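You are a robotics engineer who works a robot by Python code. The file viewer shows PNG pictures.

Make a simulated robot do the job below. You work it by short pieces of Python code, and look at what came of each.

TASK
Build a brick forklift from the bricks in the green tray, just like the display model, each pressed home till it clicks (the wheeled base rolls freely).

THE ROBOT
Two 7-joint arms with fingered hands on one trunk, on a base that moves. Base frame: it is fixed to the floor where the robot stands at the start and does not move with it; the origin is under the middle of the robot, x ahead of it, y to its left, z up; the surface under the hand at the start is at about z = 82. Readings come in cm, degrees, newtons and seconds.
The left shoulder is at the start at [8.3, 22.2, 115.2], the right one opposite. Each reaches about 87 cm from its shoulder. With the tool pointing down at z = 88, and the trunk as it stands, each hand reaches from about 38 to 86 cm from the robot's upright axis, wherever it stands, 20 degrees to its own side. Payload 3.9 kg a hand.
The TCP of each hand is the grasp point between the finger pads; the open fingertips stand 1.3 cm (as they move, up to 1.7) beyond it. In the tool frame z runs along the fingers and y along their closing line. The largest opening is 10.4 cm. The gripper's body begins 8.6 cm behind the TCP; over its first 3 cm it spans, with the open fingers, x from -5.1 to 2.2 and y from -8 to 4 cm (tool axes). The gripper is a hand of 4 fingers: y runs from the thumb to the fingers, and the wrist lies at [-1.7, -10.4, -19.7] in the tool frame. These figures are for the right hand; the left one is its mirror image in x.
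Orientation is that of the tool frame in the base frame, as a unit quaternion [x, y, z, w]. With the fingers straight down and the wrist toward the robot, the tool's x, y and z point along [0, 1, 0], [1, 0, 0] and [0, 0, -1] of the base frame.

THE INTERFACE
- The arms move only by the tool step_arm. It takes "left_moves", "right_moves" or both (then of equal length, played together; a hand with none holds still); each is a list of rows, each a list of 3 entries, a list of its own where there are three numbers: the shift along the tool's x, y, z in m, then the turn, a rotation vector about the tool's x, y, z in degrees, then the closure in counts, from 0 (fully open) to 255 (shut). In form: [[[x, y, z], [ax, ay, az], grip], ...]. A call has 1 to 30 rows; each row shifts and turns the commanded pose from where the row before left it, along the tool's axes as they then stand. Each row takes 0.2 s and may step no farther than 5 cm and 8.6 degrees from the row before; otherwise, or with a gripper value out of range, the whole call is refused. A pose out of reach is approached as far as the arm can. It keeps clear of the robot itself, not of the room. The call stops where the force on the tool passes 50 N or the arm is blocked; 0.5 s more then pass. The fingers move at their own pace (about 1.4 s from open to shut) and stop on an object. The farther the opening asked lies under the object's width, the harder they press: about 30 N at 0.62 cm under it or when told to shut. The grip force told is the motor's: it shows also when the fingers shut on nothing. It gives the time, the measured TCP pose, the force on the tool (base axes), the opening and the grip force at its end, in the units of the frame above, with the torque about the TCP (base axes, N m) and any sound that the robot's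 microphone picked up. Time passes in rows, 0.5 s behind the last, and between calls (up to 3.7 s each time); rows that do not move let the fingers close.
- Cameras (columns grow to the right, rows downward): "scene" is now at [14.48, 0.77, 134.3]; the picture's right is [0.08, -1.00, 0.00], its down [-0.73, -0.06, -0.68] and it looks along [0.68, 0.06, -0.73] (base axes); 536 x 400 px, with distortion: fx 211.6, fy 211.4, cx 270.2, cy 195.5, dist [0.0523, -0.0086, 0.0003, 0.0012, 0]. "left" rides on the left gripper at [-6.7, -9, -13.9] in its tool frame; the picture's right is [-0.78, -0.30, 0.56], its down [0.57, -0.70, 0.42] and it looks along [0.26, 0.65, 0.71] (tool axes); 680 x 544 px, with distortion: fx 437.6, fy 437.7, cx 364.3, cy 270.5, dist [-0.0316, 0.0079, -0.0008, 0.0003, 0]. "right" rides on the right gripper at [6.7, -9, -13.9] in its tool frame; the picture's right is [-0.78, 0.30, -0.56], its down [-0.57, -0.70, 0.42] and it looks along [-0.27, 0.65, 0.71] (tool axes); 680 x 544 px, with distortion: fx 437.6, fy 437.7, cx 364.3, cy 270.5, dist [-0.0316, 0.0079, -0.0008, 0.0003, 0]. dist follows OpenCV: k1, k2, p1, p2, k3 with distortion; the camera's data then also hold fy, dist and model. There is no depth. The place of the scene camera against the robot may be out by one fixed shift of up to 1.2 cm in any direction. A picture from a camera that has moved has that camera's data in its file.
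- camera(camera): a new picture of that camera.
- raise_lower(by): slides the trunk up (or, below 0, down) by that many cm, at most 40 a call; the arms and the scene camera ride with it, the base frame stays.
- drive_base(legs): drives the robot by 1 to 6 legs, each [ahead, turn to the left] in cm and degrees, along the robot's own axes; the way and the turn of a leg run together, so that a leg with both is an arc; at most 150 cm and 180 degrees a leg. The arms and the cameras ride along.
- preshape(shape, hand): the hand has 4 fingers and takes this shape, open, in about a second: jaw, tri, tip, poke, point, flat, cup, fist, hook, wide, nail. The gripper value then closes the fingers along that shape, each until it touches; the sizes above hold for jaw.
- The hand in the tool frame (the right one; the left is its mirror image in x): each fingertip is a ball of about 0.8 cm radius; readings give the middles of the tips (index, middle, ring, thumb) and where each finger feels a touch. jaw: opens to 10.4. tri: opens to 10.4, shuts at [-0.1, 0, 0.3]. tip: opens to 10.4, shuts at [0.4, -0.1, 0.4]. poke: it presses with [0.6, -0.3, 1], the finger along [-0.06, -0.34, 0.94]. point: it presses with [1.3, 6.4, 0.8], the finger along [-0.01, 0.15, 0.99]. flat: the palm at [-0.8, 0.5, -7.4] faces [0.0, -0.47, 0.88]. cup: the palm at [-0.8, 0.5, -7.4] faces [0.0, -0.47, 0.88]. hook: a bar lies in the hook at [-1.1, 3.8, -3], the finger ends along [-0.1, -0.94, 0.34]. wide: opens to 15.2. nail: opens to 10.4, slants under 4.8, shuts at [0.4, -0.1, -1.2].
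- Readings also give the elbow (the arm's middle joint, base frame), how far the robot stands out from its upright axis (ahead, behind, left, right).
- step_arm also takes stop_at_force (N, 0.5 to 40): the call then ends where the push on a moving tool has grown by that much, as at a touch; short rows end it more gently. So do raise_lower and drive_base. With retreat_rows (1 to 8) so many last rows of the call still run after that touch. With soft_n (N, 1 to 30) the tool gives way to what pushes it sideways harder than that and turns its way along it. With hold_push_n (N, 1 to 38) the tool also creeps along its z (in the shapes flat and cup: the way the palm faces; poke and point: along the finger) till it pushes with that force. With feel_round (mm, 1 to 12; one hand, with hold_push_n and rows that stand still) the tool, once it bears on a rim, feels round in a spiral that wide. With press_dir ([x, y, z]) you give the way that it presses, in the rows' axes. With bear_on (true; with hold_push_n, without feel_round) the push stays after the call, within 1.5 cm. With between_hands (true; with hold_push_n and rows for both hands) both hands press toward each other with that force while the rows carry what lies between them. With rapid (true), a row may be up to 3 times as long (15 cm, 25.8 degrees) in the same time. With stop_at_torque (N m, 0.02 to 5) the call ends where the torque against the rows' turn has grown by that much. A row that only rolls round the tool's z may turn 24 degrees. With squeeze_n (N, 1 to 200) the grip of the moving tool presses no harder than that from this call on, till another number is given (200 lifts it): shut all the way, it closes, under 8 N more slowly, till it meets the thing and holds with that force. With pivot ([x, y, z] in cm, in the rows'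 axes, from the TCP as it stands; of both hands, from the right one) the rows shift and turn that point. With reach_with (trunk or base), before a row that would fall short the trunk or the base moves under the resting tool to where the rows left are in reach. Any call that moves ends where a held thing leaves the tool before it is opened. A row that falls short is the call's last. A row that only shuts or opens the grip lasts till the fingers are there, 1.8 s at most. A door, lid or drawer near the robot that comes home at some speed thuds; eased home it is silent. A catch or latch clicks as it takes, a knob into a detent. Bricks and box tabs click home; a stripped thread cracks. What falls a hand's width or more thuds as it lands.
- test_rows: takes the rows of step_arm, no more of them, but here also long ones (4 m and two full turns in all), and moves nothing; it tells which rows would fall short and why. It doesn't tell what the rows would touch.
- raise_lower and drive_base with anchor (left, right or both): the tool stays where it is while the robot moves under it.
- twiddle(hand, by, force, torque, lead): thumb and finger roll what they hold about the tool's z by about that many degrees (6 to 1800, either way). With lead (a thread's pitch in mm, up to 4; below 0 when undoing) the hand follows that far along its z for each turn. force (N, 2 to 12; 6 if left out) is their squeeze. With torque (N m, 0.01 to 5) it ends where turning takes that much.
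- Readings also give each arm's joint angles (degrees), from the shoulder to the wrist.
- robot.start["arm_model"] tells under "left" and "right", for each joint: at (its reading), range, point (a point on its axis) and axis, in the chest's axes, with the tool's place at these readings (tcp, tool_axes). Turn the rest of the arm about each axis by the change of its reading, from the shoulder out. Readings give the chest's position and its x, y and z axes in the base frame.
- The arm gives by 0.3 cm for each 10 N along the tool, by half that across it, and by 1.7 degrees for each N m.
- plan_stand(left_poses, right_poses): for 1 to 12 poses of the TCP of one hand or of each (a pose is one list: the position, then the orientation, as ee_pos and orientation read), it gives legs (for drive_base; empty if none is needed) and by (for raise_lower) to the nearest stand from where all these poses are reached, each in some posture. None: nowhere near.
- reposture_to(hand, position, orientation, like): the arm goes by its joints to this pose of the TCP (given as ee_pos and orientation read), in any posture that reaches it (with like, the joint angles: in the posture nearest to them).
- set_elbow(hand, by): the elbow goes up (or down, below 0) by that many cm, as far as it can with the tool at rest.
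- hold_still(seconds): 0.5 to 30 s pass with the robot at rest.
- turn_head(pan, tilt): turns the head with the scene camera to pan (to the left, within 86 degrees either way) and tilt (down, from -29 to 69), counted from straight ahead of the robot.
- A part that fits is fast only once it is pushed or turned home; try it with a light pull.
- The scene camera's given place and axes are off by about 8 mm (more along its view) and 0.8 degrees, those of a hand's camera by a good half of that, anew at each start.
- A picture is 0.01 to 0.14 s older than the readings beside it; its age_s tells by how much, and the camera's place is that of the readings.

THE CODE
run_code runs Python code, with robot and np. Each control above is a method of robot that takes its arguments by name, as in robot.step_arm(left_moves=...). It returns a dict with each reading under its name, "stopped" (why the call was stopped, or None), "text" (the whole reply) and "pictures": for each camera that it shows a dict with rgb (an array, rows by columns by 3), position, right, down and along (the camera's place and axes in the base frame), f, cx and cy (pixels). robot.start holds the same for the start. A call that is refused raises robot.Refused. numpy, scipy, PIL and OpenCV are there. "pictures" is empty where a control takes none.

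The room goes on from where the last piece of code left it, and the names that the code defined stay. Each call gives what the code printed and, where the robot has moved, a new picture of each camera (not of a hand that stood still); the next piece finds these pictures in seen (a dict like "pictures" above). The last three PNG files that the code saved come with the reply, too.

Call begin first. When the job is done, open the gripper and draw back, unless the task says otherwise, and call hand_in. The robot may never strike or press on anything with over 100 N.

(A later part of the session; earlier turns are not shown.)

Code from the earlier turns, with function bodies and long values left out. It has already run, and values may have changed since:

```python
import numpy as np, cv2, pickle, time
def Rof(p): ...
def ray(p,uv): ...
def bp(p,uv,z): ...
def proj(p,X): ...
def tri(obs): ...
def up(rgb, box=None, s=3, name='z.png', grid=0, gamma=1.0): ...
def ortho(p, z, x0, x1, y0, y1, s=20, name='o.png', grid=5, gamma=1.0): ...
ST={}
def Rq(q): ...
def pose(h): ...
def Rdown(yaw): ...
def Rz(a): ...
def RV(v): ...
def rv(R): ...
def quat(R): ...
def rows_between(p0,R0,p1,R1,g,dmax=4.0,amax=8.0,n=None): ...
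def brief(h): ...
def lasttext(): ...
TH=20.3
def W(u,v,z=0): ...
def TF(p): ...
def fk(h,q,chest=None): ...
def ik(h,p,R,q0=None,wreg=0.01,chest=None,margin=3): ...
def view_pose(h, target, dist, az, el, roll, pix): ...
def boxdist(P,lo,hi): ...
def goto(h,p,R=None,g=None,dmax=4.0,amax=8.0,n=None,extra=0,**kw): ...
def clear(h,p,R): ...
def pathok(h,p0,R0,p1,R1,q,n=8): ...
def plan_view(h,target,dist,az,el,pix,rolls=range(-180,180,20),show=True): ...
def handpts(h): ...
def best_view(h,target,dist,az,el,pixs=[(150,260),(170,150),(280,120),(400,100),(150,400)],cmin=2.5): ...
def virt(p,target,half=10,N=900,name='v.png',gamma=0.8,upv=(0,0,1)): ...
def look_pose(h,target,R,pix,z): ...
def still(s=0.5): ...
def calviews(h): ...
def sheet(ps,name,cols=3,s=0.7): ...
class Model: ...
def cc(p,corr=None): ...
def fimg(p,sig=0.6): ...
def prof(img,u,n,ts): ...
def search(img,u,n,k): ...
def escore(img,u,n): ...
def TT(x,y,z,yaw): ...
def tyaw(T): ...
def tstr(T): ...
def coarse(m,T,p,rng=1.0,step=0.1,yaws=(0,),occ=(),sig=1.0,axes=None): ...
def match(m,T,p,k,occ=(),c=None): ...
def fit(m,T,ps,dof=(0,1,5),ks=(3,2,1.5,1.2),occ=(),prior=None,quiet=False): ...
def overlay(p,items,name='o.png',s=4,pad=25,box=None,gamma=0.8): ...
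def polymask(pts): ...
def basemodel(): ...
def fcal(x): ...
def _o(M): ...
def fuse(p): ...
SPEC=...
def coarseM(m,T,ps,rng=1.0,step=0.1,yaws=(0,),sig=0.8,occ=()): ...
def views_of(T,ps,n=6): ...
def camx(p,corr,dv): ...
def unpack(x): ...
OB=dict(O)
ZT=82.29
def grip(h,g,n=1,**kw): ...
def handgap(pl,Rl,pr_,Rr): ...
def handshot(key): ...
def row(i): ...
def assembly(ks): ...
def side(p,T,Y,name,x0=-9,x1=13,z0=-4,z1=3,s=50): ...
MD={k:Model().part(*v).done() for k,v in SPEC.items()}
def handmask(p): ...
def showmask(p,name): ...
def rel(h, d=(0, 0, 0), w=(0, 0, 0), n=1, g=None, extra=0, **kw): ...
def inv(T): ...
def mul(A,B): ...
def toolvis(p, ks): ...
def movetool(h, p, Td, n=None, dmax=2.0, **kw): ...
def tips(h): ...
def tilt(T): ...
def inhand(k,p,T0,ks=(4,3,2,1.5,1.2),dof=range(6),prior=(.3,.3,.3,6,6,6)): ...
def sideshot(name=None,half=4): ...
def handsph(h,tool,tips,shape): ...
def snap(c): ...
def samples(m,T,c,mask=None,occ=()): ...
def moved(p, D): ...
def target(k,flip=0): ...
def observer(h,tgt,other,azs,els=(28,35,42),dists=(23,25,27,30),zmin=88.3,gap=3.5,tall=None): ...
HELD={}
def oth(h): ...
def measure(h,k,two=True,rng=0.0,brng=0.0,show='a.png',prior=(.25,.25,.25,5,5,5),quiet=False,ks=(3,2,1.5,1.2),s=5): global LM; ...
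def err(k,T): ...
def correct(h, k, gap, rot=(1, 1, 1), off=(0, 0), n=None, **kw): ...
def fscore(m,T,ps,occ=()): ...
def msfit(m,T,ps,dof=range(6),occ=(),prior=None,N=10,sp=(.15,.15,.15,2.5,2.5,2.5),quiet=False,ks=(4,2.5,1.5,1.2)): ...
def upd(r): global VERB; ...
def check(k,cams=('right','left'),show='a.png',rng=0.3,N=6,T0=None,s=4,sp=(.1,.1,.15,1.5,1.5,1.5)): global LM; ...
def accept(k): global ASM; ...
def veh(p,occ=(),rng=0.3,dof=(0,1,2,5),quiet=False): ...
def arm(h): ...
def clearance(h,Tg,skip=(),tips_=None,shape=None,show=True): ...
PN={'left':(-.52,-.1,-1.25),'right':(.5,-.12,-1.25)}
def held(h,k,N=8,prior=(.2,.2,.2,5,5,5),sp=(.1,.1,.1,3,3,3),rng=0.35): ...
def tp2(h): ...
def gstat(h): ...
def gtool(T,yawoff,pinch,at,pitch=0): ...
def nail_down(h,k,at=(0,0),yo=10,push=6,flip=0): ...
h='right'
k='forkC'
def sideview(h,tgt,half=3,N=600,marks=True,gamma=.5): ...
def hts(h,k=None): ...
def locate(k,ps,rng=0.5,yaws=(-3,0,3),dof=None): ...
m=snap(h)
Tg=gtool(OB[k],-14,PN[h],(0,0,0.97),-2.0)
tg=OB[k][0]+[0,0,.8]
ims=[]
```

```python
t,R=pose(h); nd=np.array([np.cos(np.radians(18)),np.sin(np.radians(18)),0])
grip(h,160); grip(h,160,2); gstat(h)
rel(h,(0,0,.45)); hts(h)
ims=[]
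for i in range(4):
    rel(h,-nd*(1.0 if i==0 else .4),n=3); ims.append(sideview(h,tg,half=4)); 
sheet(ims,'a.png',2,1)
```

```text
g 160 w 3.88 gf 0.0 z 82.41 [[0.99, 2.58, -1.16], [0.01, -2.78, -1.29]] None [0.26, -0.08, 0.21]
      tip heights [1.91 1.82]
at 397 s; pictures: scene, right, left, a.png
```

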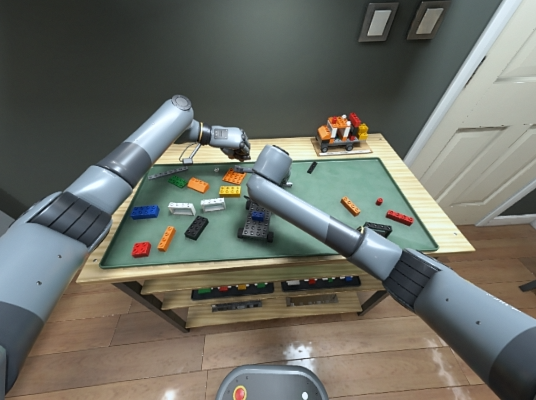

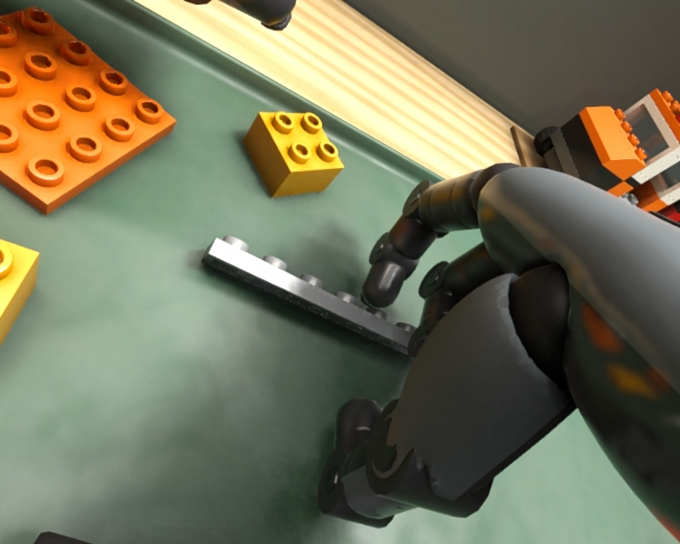

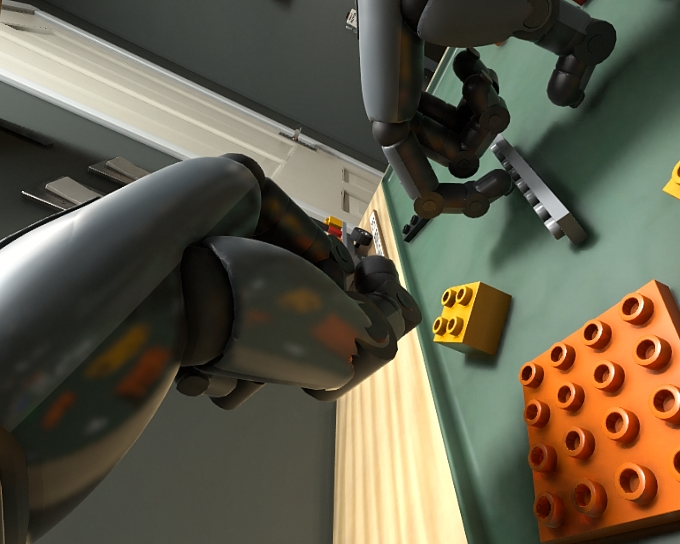

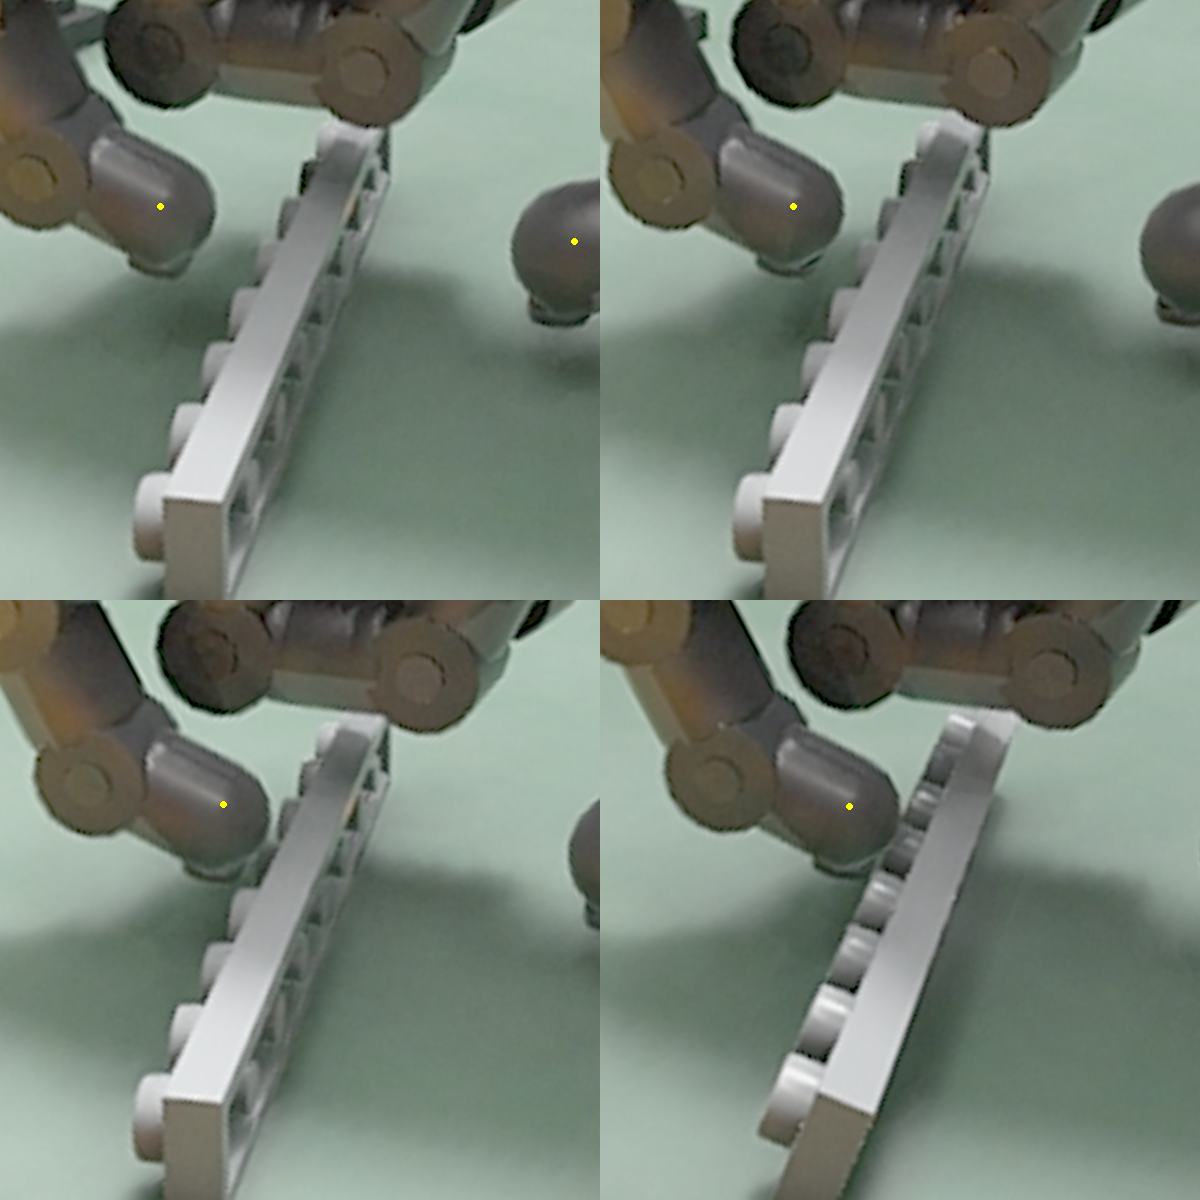

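```python
rel(h,-nd*.6,n=3); rel(h,(0,0,1.5),n=2); still(.5); m=snap(h); OB[k]=(OB[k][0]-nd*1.2,OB[k][1]); OB[k]=locate(k,[m])
def nail_go(h,k,g,at=(0,0),yo=None,pitch=-1.5,dz=0.0,flip=0,push=None):
    grip(h,g); grip(h,g,2)
    if yo is None: yo=-14 if h=='right' else 14
    for z in (1.8,):
        m=snap(h); OB[k]=locate(k,[m]); Tg=gtool(OB[k],yo+flip,PN[h],(at[0],at[1],0.9),pitch); clearance(h,Tg,skip=[k])
        movetool(h,m,(Tg[0]+[0,0,z],Tg[1])); still(.5)
    m=snap(h); OB[k]=locate(k,[m]); Tg=gtool(OB[k],yo+flip,PN[h],(at[0],at[1],0.9),pitch)
    movetool(h,m,(Tg[0]+[0,0,.1+dz],Tg[1]),dmax=.7,stop_at_force=3)
    if push: grip(h,g,6,hold_push_n=push)
    else: grip(h,g,2)
    gstat(h); hts(h)
nail_go(h,k,198,push=1.5); tg=OB[k][0]+[0,0,.8]; ims=[sideview(h,tg)]
grip(h,226,10,squeeze_n=1); gstat(h); hts(h); ims.append(sideview(h,tg))
rel(h,(0,0,.5),n=4,extra=2); gstat(h); hts(h); ims.append(sideview(h,tg))
rel(h,(0,0,.6),n=3,extra=2); gstat(h); hts(h); ims.append(sideview(h,tg))
sheet(ims,'a.png',2,1.2)
```

```text
forkC [64.39 11.48 82.37] yaw 14.23 up [0.000 0.000] score 0.64 n 374
   forkC [64.37 11.57 82.38] yaw 14.24 up [0.000 0.000] score 0.64 n 357
   clear [(2.96, 'base'), (3.23, 'yellow22'), (7.76, 'rim')]
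   forkC [64.42 11.52 82.32] yaw 14.31 up [0.000 0.000] score 0.64 n 287
   g 198 w 2.38 gf 0.0 z 81.88 [[0.86, 1.95, -1.15], [0.08, -1.95, -1.24]] None [-0.13, -0.11, 1.29]
      tip heights [0.79 0.78]
   g 226 w 1.42 gf 0.7 z 81.85 [[0.83, 1.17, -1.2], [0.13, -1.73, -1.37]] None [-0.65, -0.14, 2.47]
      tip heights [0.79 0.89]
   >> ['stopped in row 5 (right hand): the held thing left the tool; the commanded pose is now the measured one']
   g 226 w 1.29 gf 0.1 z 82.28 [[0.79, 1.28, -1.19], [0.09, -1.51, -1.3]] None None
      tip heights [1.21 1.25]
   g 226 w 1.33 gf 0.1 z 82.77 [[0.79, 1.28, -1.19], [0.09, -1.51, -1.3]] None [0.32, 0.05, -0.33]
      tip heights [1.7  1.74]
at 410 s; pictures: scene, right, left, a.png
```

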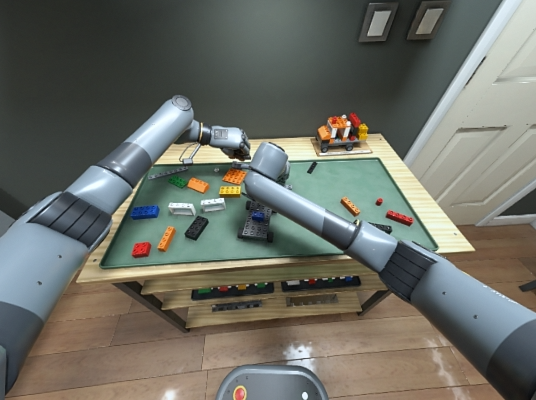

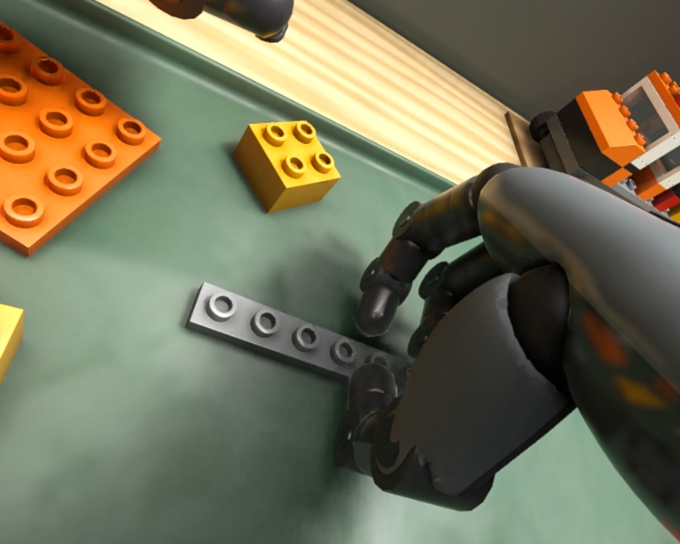

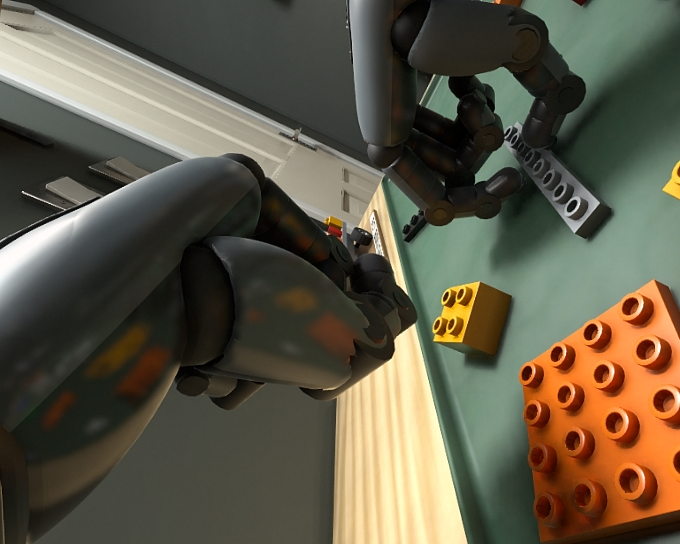

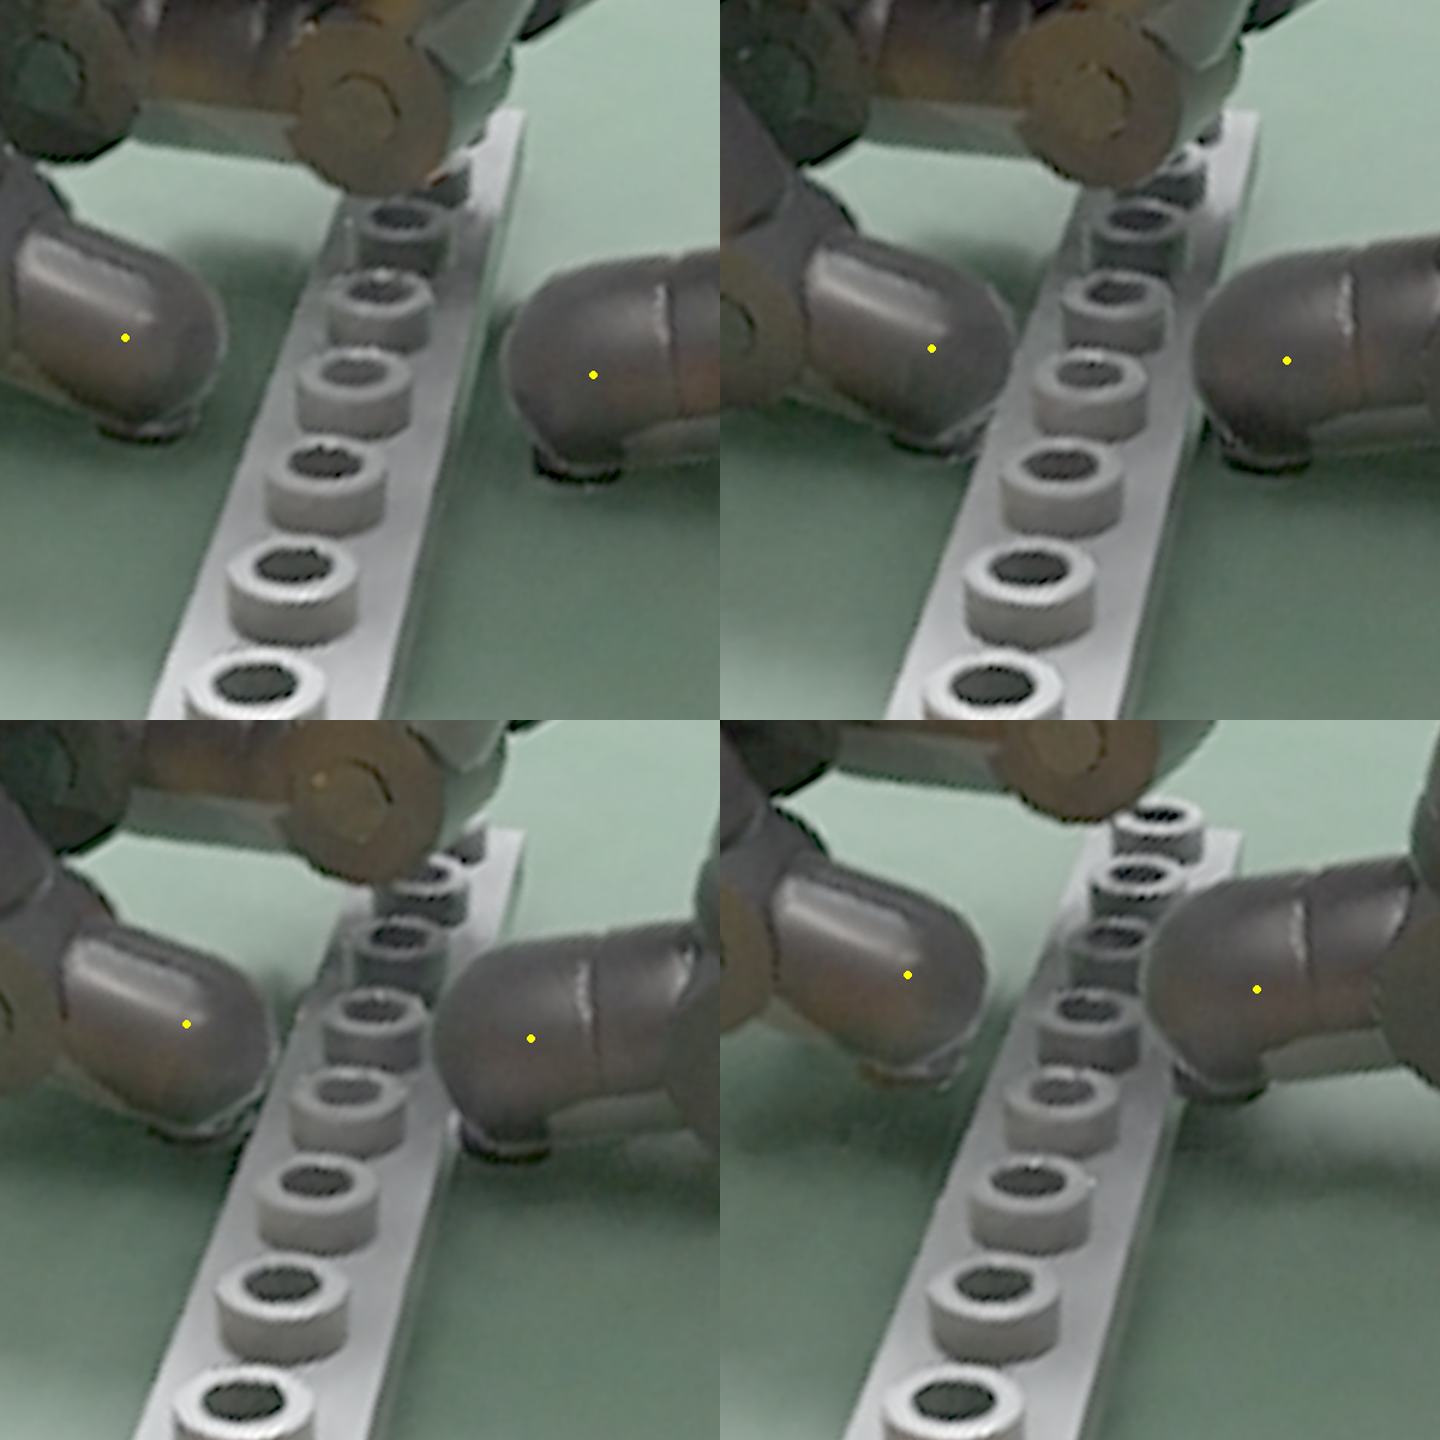

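```python
grip(h,195); rel(h,(0,0,3),n=2); still(.5); m=snap(h); OB[k]=locate(k,[m])
rel(h,W(0,-4,6),n=3); rel('left',W(0,5,6),n=3)
k='orangeR'; upd(robot.preshape(shape='tip',hand=h)); grip(h,65); grip(h,65,2); tips(h)
PP={'right':(.5,-.05,.37),'left':(-.5,-.05,.37)}
Tg=gtool(OB[k],90-7.5,PP[h],(0,0,1.35)); clearance(h,Tg,skip=[k])
goto(h,Tg[0]+[0,0,8],Tg[1]); goto(h,Tg[0]+[0,0,3],Tg[1],dmax=1.5); still(.5); m=snap(h); OB[k]=locate(k,[m]); arm(h)
Tg=gtool(OB[k],90-7.5,PP[h],(0,0,1.35)); movetool(h,m,Tg,dmax=1,stop_at_force=3)
grip(h,125,8,squeeze_n=4); gstat(h); m=snap(h); HELD[h]=mul(inv(m['tool']),OB[k]); a=held(h,k)
rel(h,(0,0,.8),n=3); still(.5); b=held(h,k); gstat(h); sheet([a,b],'a.png',2,1)
```

```text
forkC [64.41 11.56 82.28] yaw 13.69 up [0.000 0.000] score 0.69 n 283
   tips [[1.14, 4.55, 0.53], [-1.03, -0.35, -4.71], [-2.89, -0.73, -5.64], [0.04, -4.9, 0.28]]
   clear [(1.06, 'winK'), (5.2, 'redround'), (5.61, 'whiteR')]
   orangeR [63.05 -13.20 82.28] yaw -44.91 up [0.000 0.000] score 0.70 n 253
    right [15.1, 48.7, -18.9, 120.2, 41.8, -73.7, 20.7] elbow [ 14.43 -52.97  96.34]
   g 125 w 5.59 gf 3.9 z 84.17 [[1.06, 3.27, 0.42], [0.01, -3.87, 0.3]] [[0.93, 2.99, 0.4], None, None, [0.0, -3.24, 0.27]] [-0.15, 0.44, 1.53]
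  msfit [62.96 -13.31 82.29] yaw -44.20 up [-0.016 0.009] score 0.63 n 214
   in hand [ 0.44 -0.11  1.83] tilt -0.9 0.5 w 5.59 3.9
  msfit [63.07 -13.34 82.96] yaw -43.66 up [-0.002 0.014] score 0.63 n 209
   in hand [ 0.45 -0.13  1.93] tilt -0.1 0.8 w 5.4 3.9
   g 125 w 5.4 gf 3.9 z 84.92 [[1.03, 3.15, 0.31], [-0.07, -3.67, 0.31]] [[0.86, 2.92, 0.33], None, None, [-0.01, -3.33, 0.31]] [0.29, 0.6, 0.01]
at 426 s; pictures: scene, right, left, a.png
```

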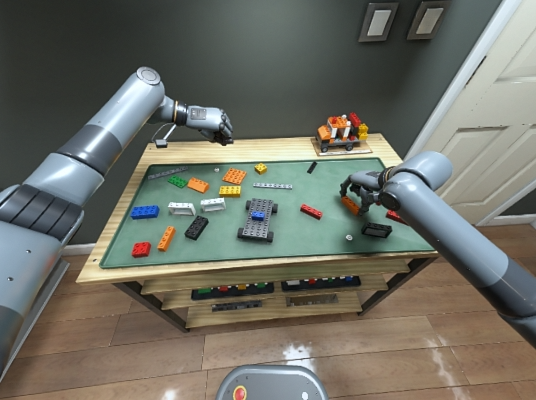

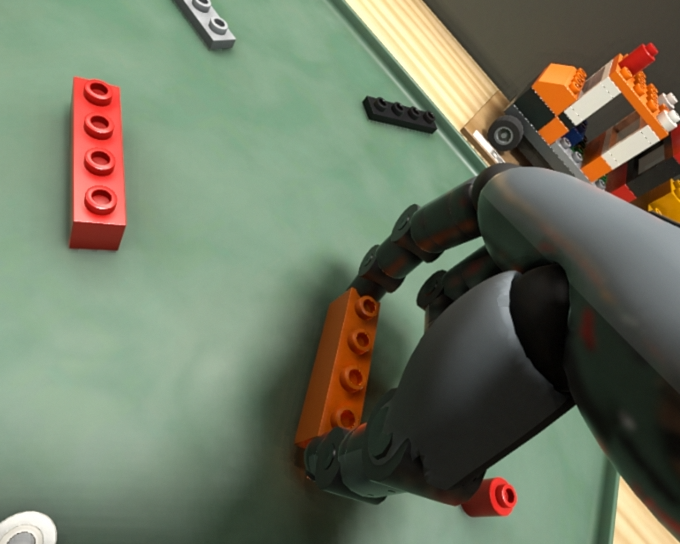

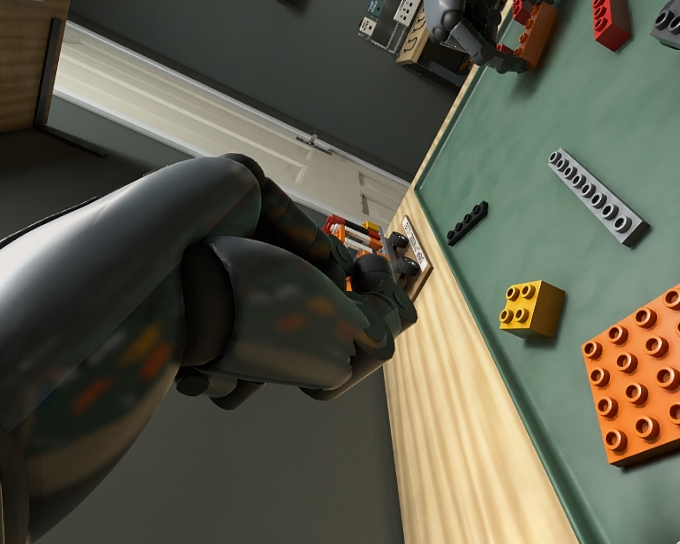

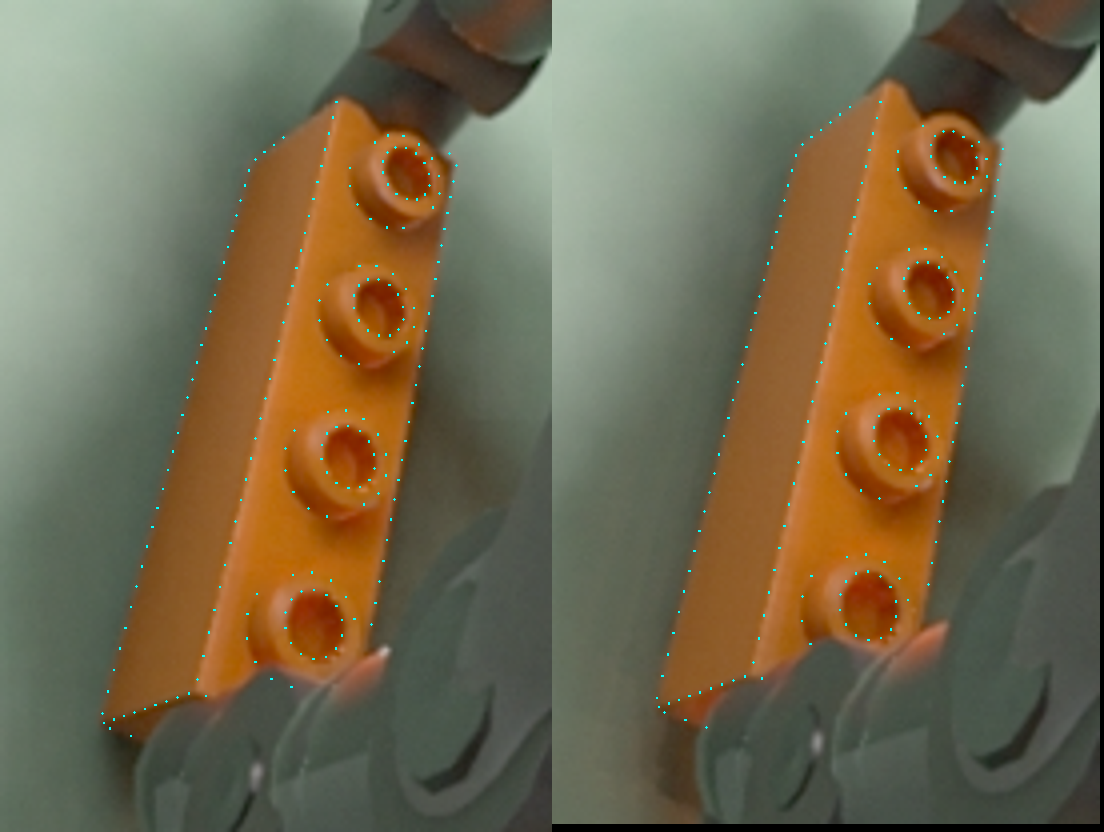

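```python
rel(h,(0,0,-.55),n=2)
for i in range(7):
    rel(h,(0,0,-.12),extra=4); m=snap(h); T=fit(MD[k],mul(m['tool'],HELD[h]),[m],dof=(0,1,2),quiet=True); H=mul(inv(m['tool']),T); HELD[h]=H
    print(ST[h+'_ee_pos'][2],ST[h+'_mean force'],H[0],tp2(h),ST[h+'_gripper_width'])
    if ST[h+'_mean force'][2]>10: break
rel(h,(0,0,1.2),n=3); still(.5); b=held(h,k); gstat(h); sheet([b],'a.png',1,1)
```

```text
84.37 [-0.19, 0.15, 1.77] [ 0.43 -0.13  2.03] [[1.02, 3.3, 0.4], [-0.12, -3.8, 0.29]] 5.49
84.3 [-0.56, 1.09, 3.37] [ 0.48 -0.14  1.96] [[1.02, 3.3, 0.4], [-0.12, -3.8, 0.29]] 5.49
83.99 [-0.61, 0.84, 3.36] [ 0.43 -0.12  1.79] [[1.02, 3.3, 0.4], [-0.12, -3.8, 0.29]] 5.53
83.98 [-0.58, 1.06, 3.65] [ 0.49 -0.14  1.67] [[1.02, 3.3, 0.4], [-0.12, -3.8, 0.29]] 5.53
83.91 [-0.31, 0.61, 3.79] [ 0.41 -0.11  1.66] [[1.02, 3.3, 0.4], [-0.12, -3.8, 0.29]] 5.53
83.9 [-0.45, 0.6, 4.73] [ 0.4  -0.13  1.54] [[1.02, 3.3, 0.4], [-0.12, -3.8, 0.29]] 5.46
83.85 [-0.8, 0.65, 5.56] [ 0.46 -0.15  1.47] [[1.02, 3.3, 0.4], [-0.12, -3.8, 0.29]] 5.45
  msfit [63.03 -13.34 83.12] yaw -43.70 up [-0.007 0.013] score 0.60 n 203
   in hand [ 0.46 -0.12  1.55] tilt -0.4 0.7 w 5.37 2.5
   g 125 w 5.37 gf 2.5 z 84.74 [[1.0, 3.18, 0.38], [0.03, -3.67, 0.2]] [[0.97, 2.96, 0.45], None, None, [0.03, -3.38, 0.31]] [-0.16, 0.33, -0.27]
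at 436 s; pictures: scene, a.png
```

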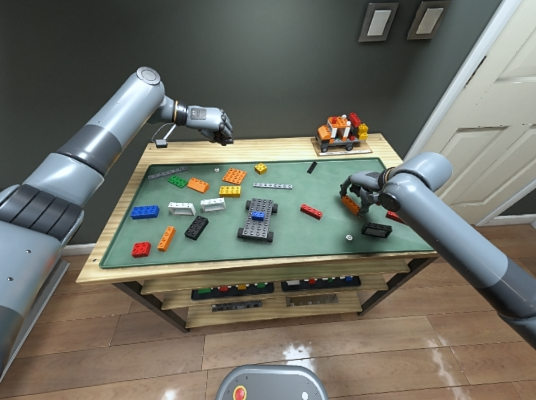

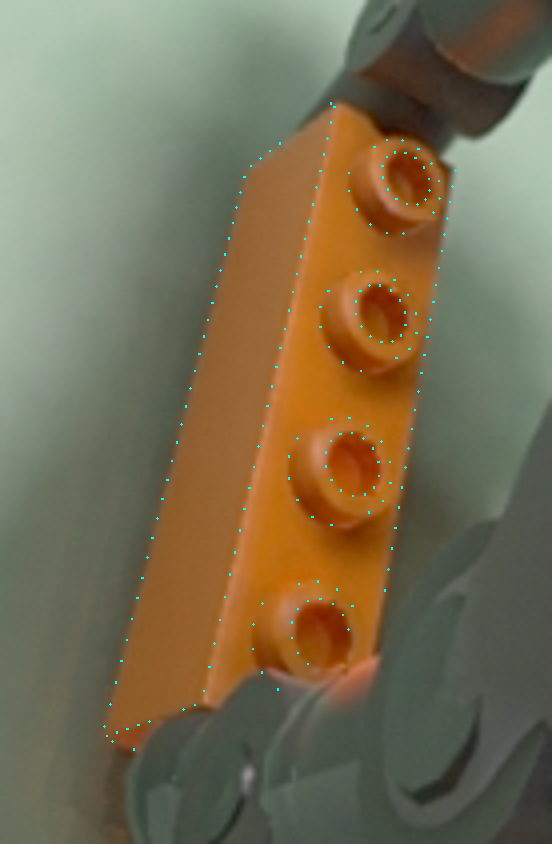

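```python
rel(h,(0,0,-.8),n=4,stop_at_force=2); grip(h,70); rel(h,(0,0,3),n=3); still(.5); m=snap(h); OB[k]=locate(k,[m])
rel(h,(0,0,5),n=2); k='forkC'
Tg=gtool(OB[k],-8,PN[h],(0,0,0.97),-1.5)
goto(h,Tg[0]+[0,0,10],Tg[1]); upd(robot.preshape(shape='nail',hand=h)); grip(h,200); goto(h,Tg[0]+[0,0,4],Tg[1],dmax=2)
ob=observer('left',OB[k][0]+[0,0,.5],Tg,azs=(tyaw(OB[k])-90-TH,),els=(14,17,20,23,26),zmin=85.5,gap=3)
clearance('left',ob); P=handpts('left')@ob[1].T+ob[0]; print(P[:,2].min())
goto('left',ob[0]+W(0,3,5),ob[1]); goto('left',*ob,dmax=1.5,stop_at_force=4); still(.5)
nail_go(h,k,203,yo=-8,push=2); tg=OB[k][0]+[0,0,.8]; ims=[sideview(h,tg,half=2.2,N=700)]; print(ST[h+'_moment'])
rel(h,(0,0,.45),n=3,extra=2); gstat(h); hts(h); ims.append(sideview(h,tg,half=2.2,N=700))
sheet(ims,'a.png',2,1)
```

```text
orangeR [63.00 -13.26 82.31] yaw -43.80 up [0.000 0.000] score 0.70 n 253
Traceback (most recent call last):
  File "code64", line 7, in <module>
    clearance('left',ob); P=handpts('left')@ob[1].T+ob[0]; print(P[:,2].min())
    ~~~~~~~~~^^^^^^^^^^^
  File "code46", line 3, in clearance
    S=handsph(h,Tg,ST[h+'_fingertips'] if tips_ is None else tips_,shape or ST[h+'_shape']); out=[]
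TypeError: cannot unpack non-iterable NoneType object
at 448 s; pictures: scene, right
```

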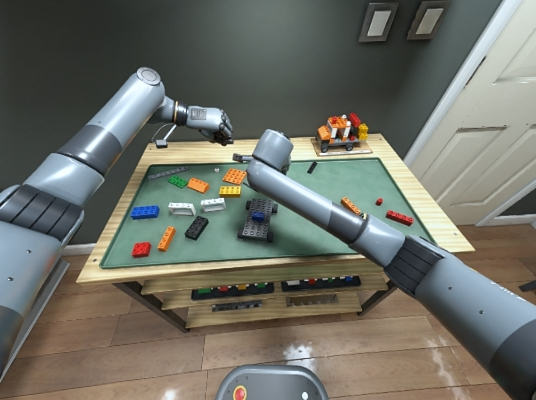

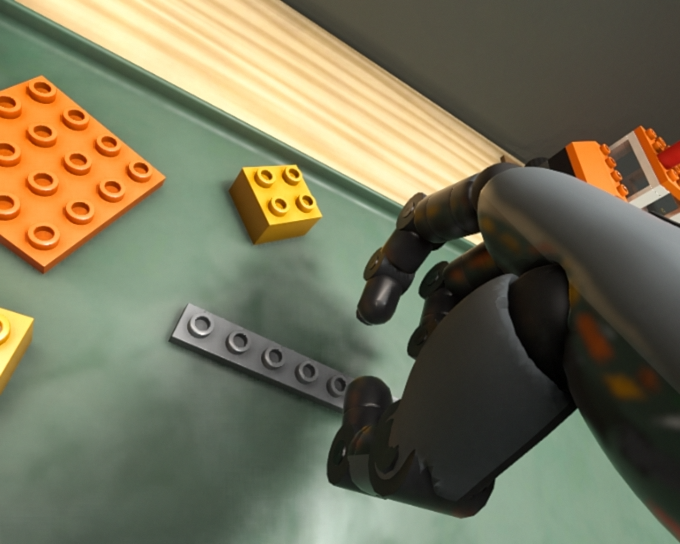

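```python
ob=observer('left',OB[k][0]+[0,0,.5],Tg,azs=(-92,-88,-84),els=(18,22,26),zmin=85.5,gap=3)
clearance('left',ob); P=handpts('left')@ob[1].T+ob[0]; print(P[:,2].min())
goto('left',ob[0]+W(0,3,5),ob[1]); goto('left',*ob,dmax=1.5,stop_at_force=4); still(.5)
nail_go(h,k,203,yo=-8,push=2); tg=OB[k][0]+[0,0,.8]; ims=[sideview(h,tg,half=2.2,N=700)]; print(ST[h+'_moment'])
rel(h,(0,0,.45),n=3,extra=2); gstat(h); hts(h); ims.append(sideview(h,tg,half=2.2,N=700))
sheet(ims,'a.png',2,1)
```

```text
observer (25, 22, -88, (560, 270), 45) [71.73 -3.76 88.64] [  63.   25.  -21.   29.  117.  -80. -100.]
   clear [(6.2, 'yellow22'), (6.75, 'roof'), (7.47, 'forkC')]
85.55275490197484
   forkC [64.42 11.52 82.29] yaw 13.55 up [0.000 0.000] score 0.68 n 266
   clear [(2.9, 'yellow22'), (3.26, 'base'), (7.69, 'rim')]
   forkC [64.52 11.60 82.34] yaw 13.57 up [0.000 0.000] score 0.67 n 267
   g 203 w 2.04 gf 0.1 z 81.99 [[0.88, 1.73, -1.19], [0.12, -1.81, -1.27]] [None, None, None, [0.3, -1.58, -0.41]] [-0.56, -0.28, 1.79]
      tip heights [0.95 0.91]
[-0.02, 0.0, 0.02]
   g 203 w 2.05 gf 0.0 z 82.3 [[0.88, 1.73, -1.19], [0.12, -1.81, -1.27]] None [-0.12, -0.07, -0.2]
      tip heights [1.26 1.22]
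at 458 s; pictures: scene, right, left, a.png
```

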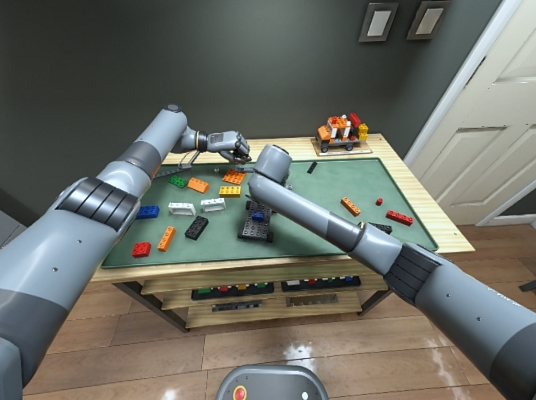

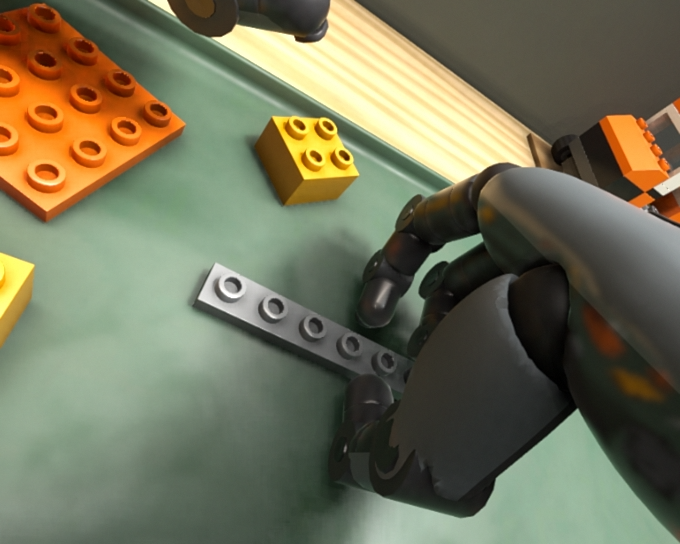

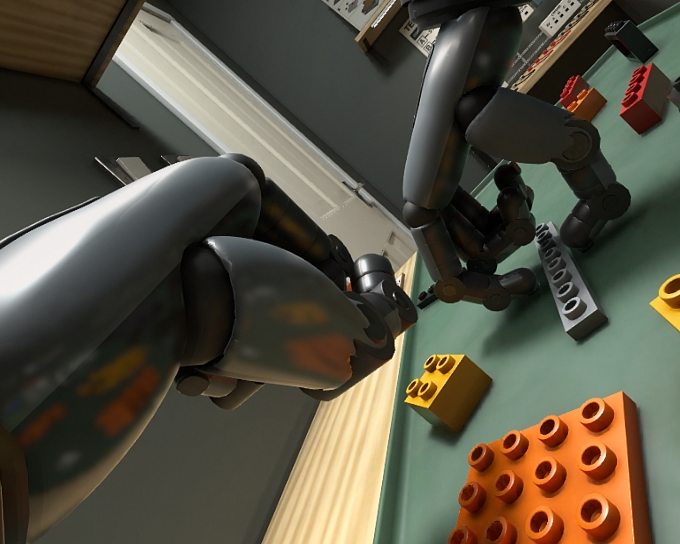

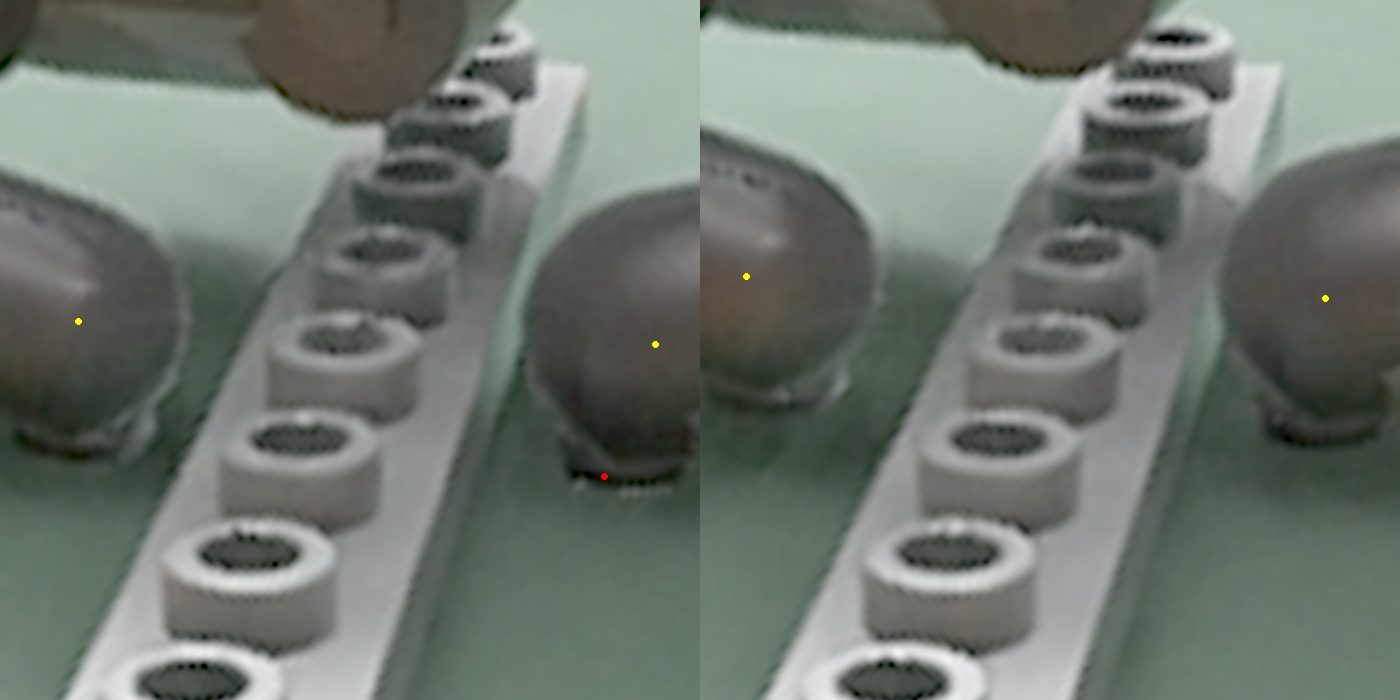

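```python
grip(h,240,10,squeeze_n=1); gstat(h); hts(h); ims=[sideview(h,tg,half=2.2,N=700)]
rel(h,(0,0,.5),n=3,extra=2); gstat(h); hts(h); ims.append(sideview(h,tg,half=2.2,N=700))
sheet(ims,'a.png',2,1)
```

```text
g 240 w 0.93 gf 1.6 z 82.32 [[0.76, 0.97, -1.2], [-0.01, -1.48, -1.31]] [[0.38, 0.55, -0.47], None, None, [0.04, -0.95, -0.48]] [0.32, 0.31, 0.56]
      tip heights [1.26 1.29]
   g 240 w 0.92 gf 0.9 z 82.82 [[0.76, 0.97, -1.2], [-0.01, -1.48, -1.31]] [[0.57, 0.51, -0.46], None, None, [0.21, -0.92, -0.48]] [0.08, 0.07, -0.05]
      tip heights [1.76 1.79]
at 462 s; pictures: scene, right, a.png
```

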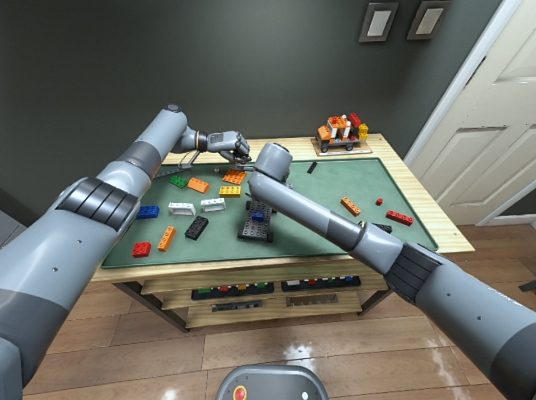

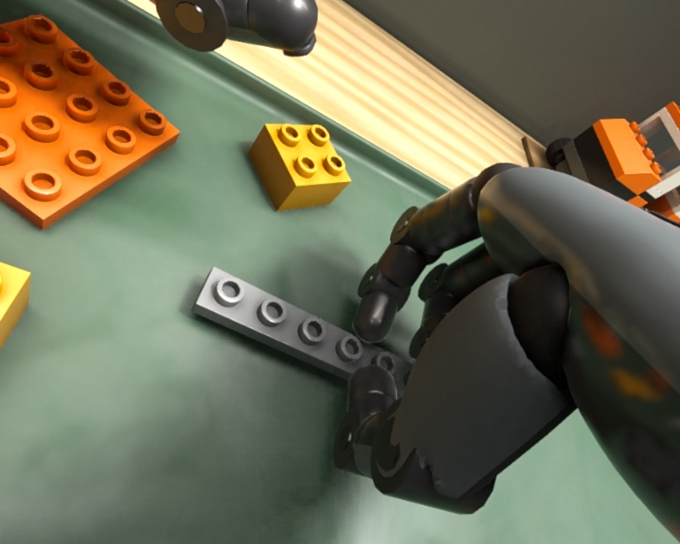

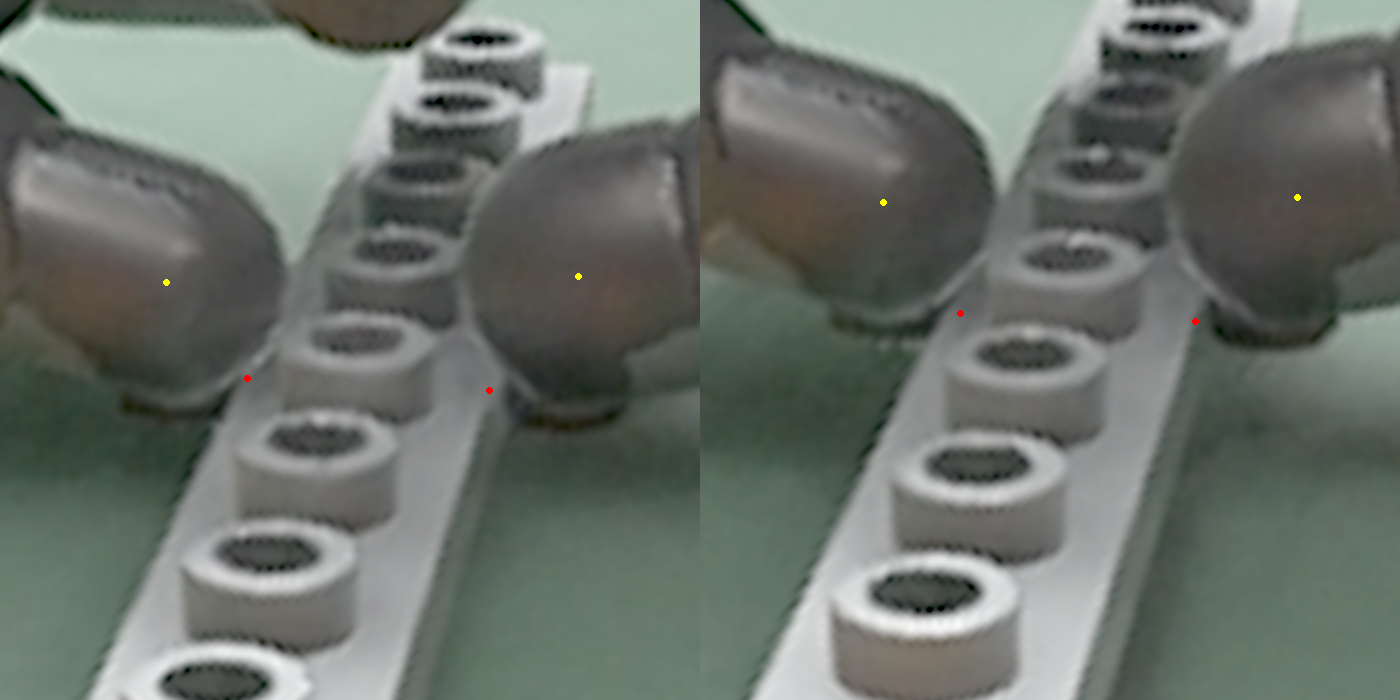

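```python
HELD[h]=mul(inv(gtool(OB[k],-8,PN[h],(0,0,1.28),-1.5)),OB[k])
a=held(h,k); rel(h,(0,0,.5),n=2); still(8); b=held(h,k); gstat(h); still(8); c=held(h,k); gstat(h); sheet([a,b,c],'a.png',2,.8)
```

```text
msfit [64.36 11.36 82.77] yaw 13.10 up [-0.006 0.031] score 0.70 n 250
   in hand [ 0.35 -0.21  0.02] tilt -0.4 1.8 w 0.92 0.9
  msfit [64.36 11.43 83.37] yaw 13.24 up [-0.001 0.027] score 0.71 n 250
   in hand [ 0.36 -0.21  0.02] tilt -0.1 1.6 w 0.92 0.9
   g 240 w 0.92 gf 0.9 z 83.32 [[0.76, 0.97, -1.2], [-0.01, -1.48, -1.31]] [[0.5, 0.51, -0.47], None, None, [0.18, -1.07, -0.48]] [-0.02, 0.02, 0.05]
  msfit [64.34 11.45 83.40] yaw 13.54 up [0.006 0.019] score 0.72 n 250
   in hand [ 0.38 -0.24 -0.  ] tilt 0.3 1.1 w 0.92 1.1
   g 240 w 0.92 gf 1.1 z 83.32 [[0.76, 0.97, -1.2], [-0.01, -1.48, -1.31]] [[0.55, 0.53, -0.48], None, None, [0.16, -0.99, -0.53]] [-0.03, -0.02, -0.03]
at 478 s; pictures: scene, right, a.png
```

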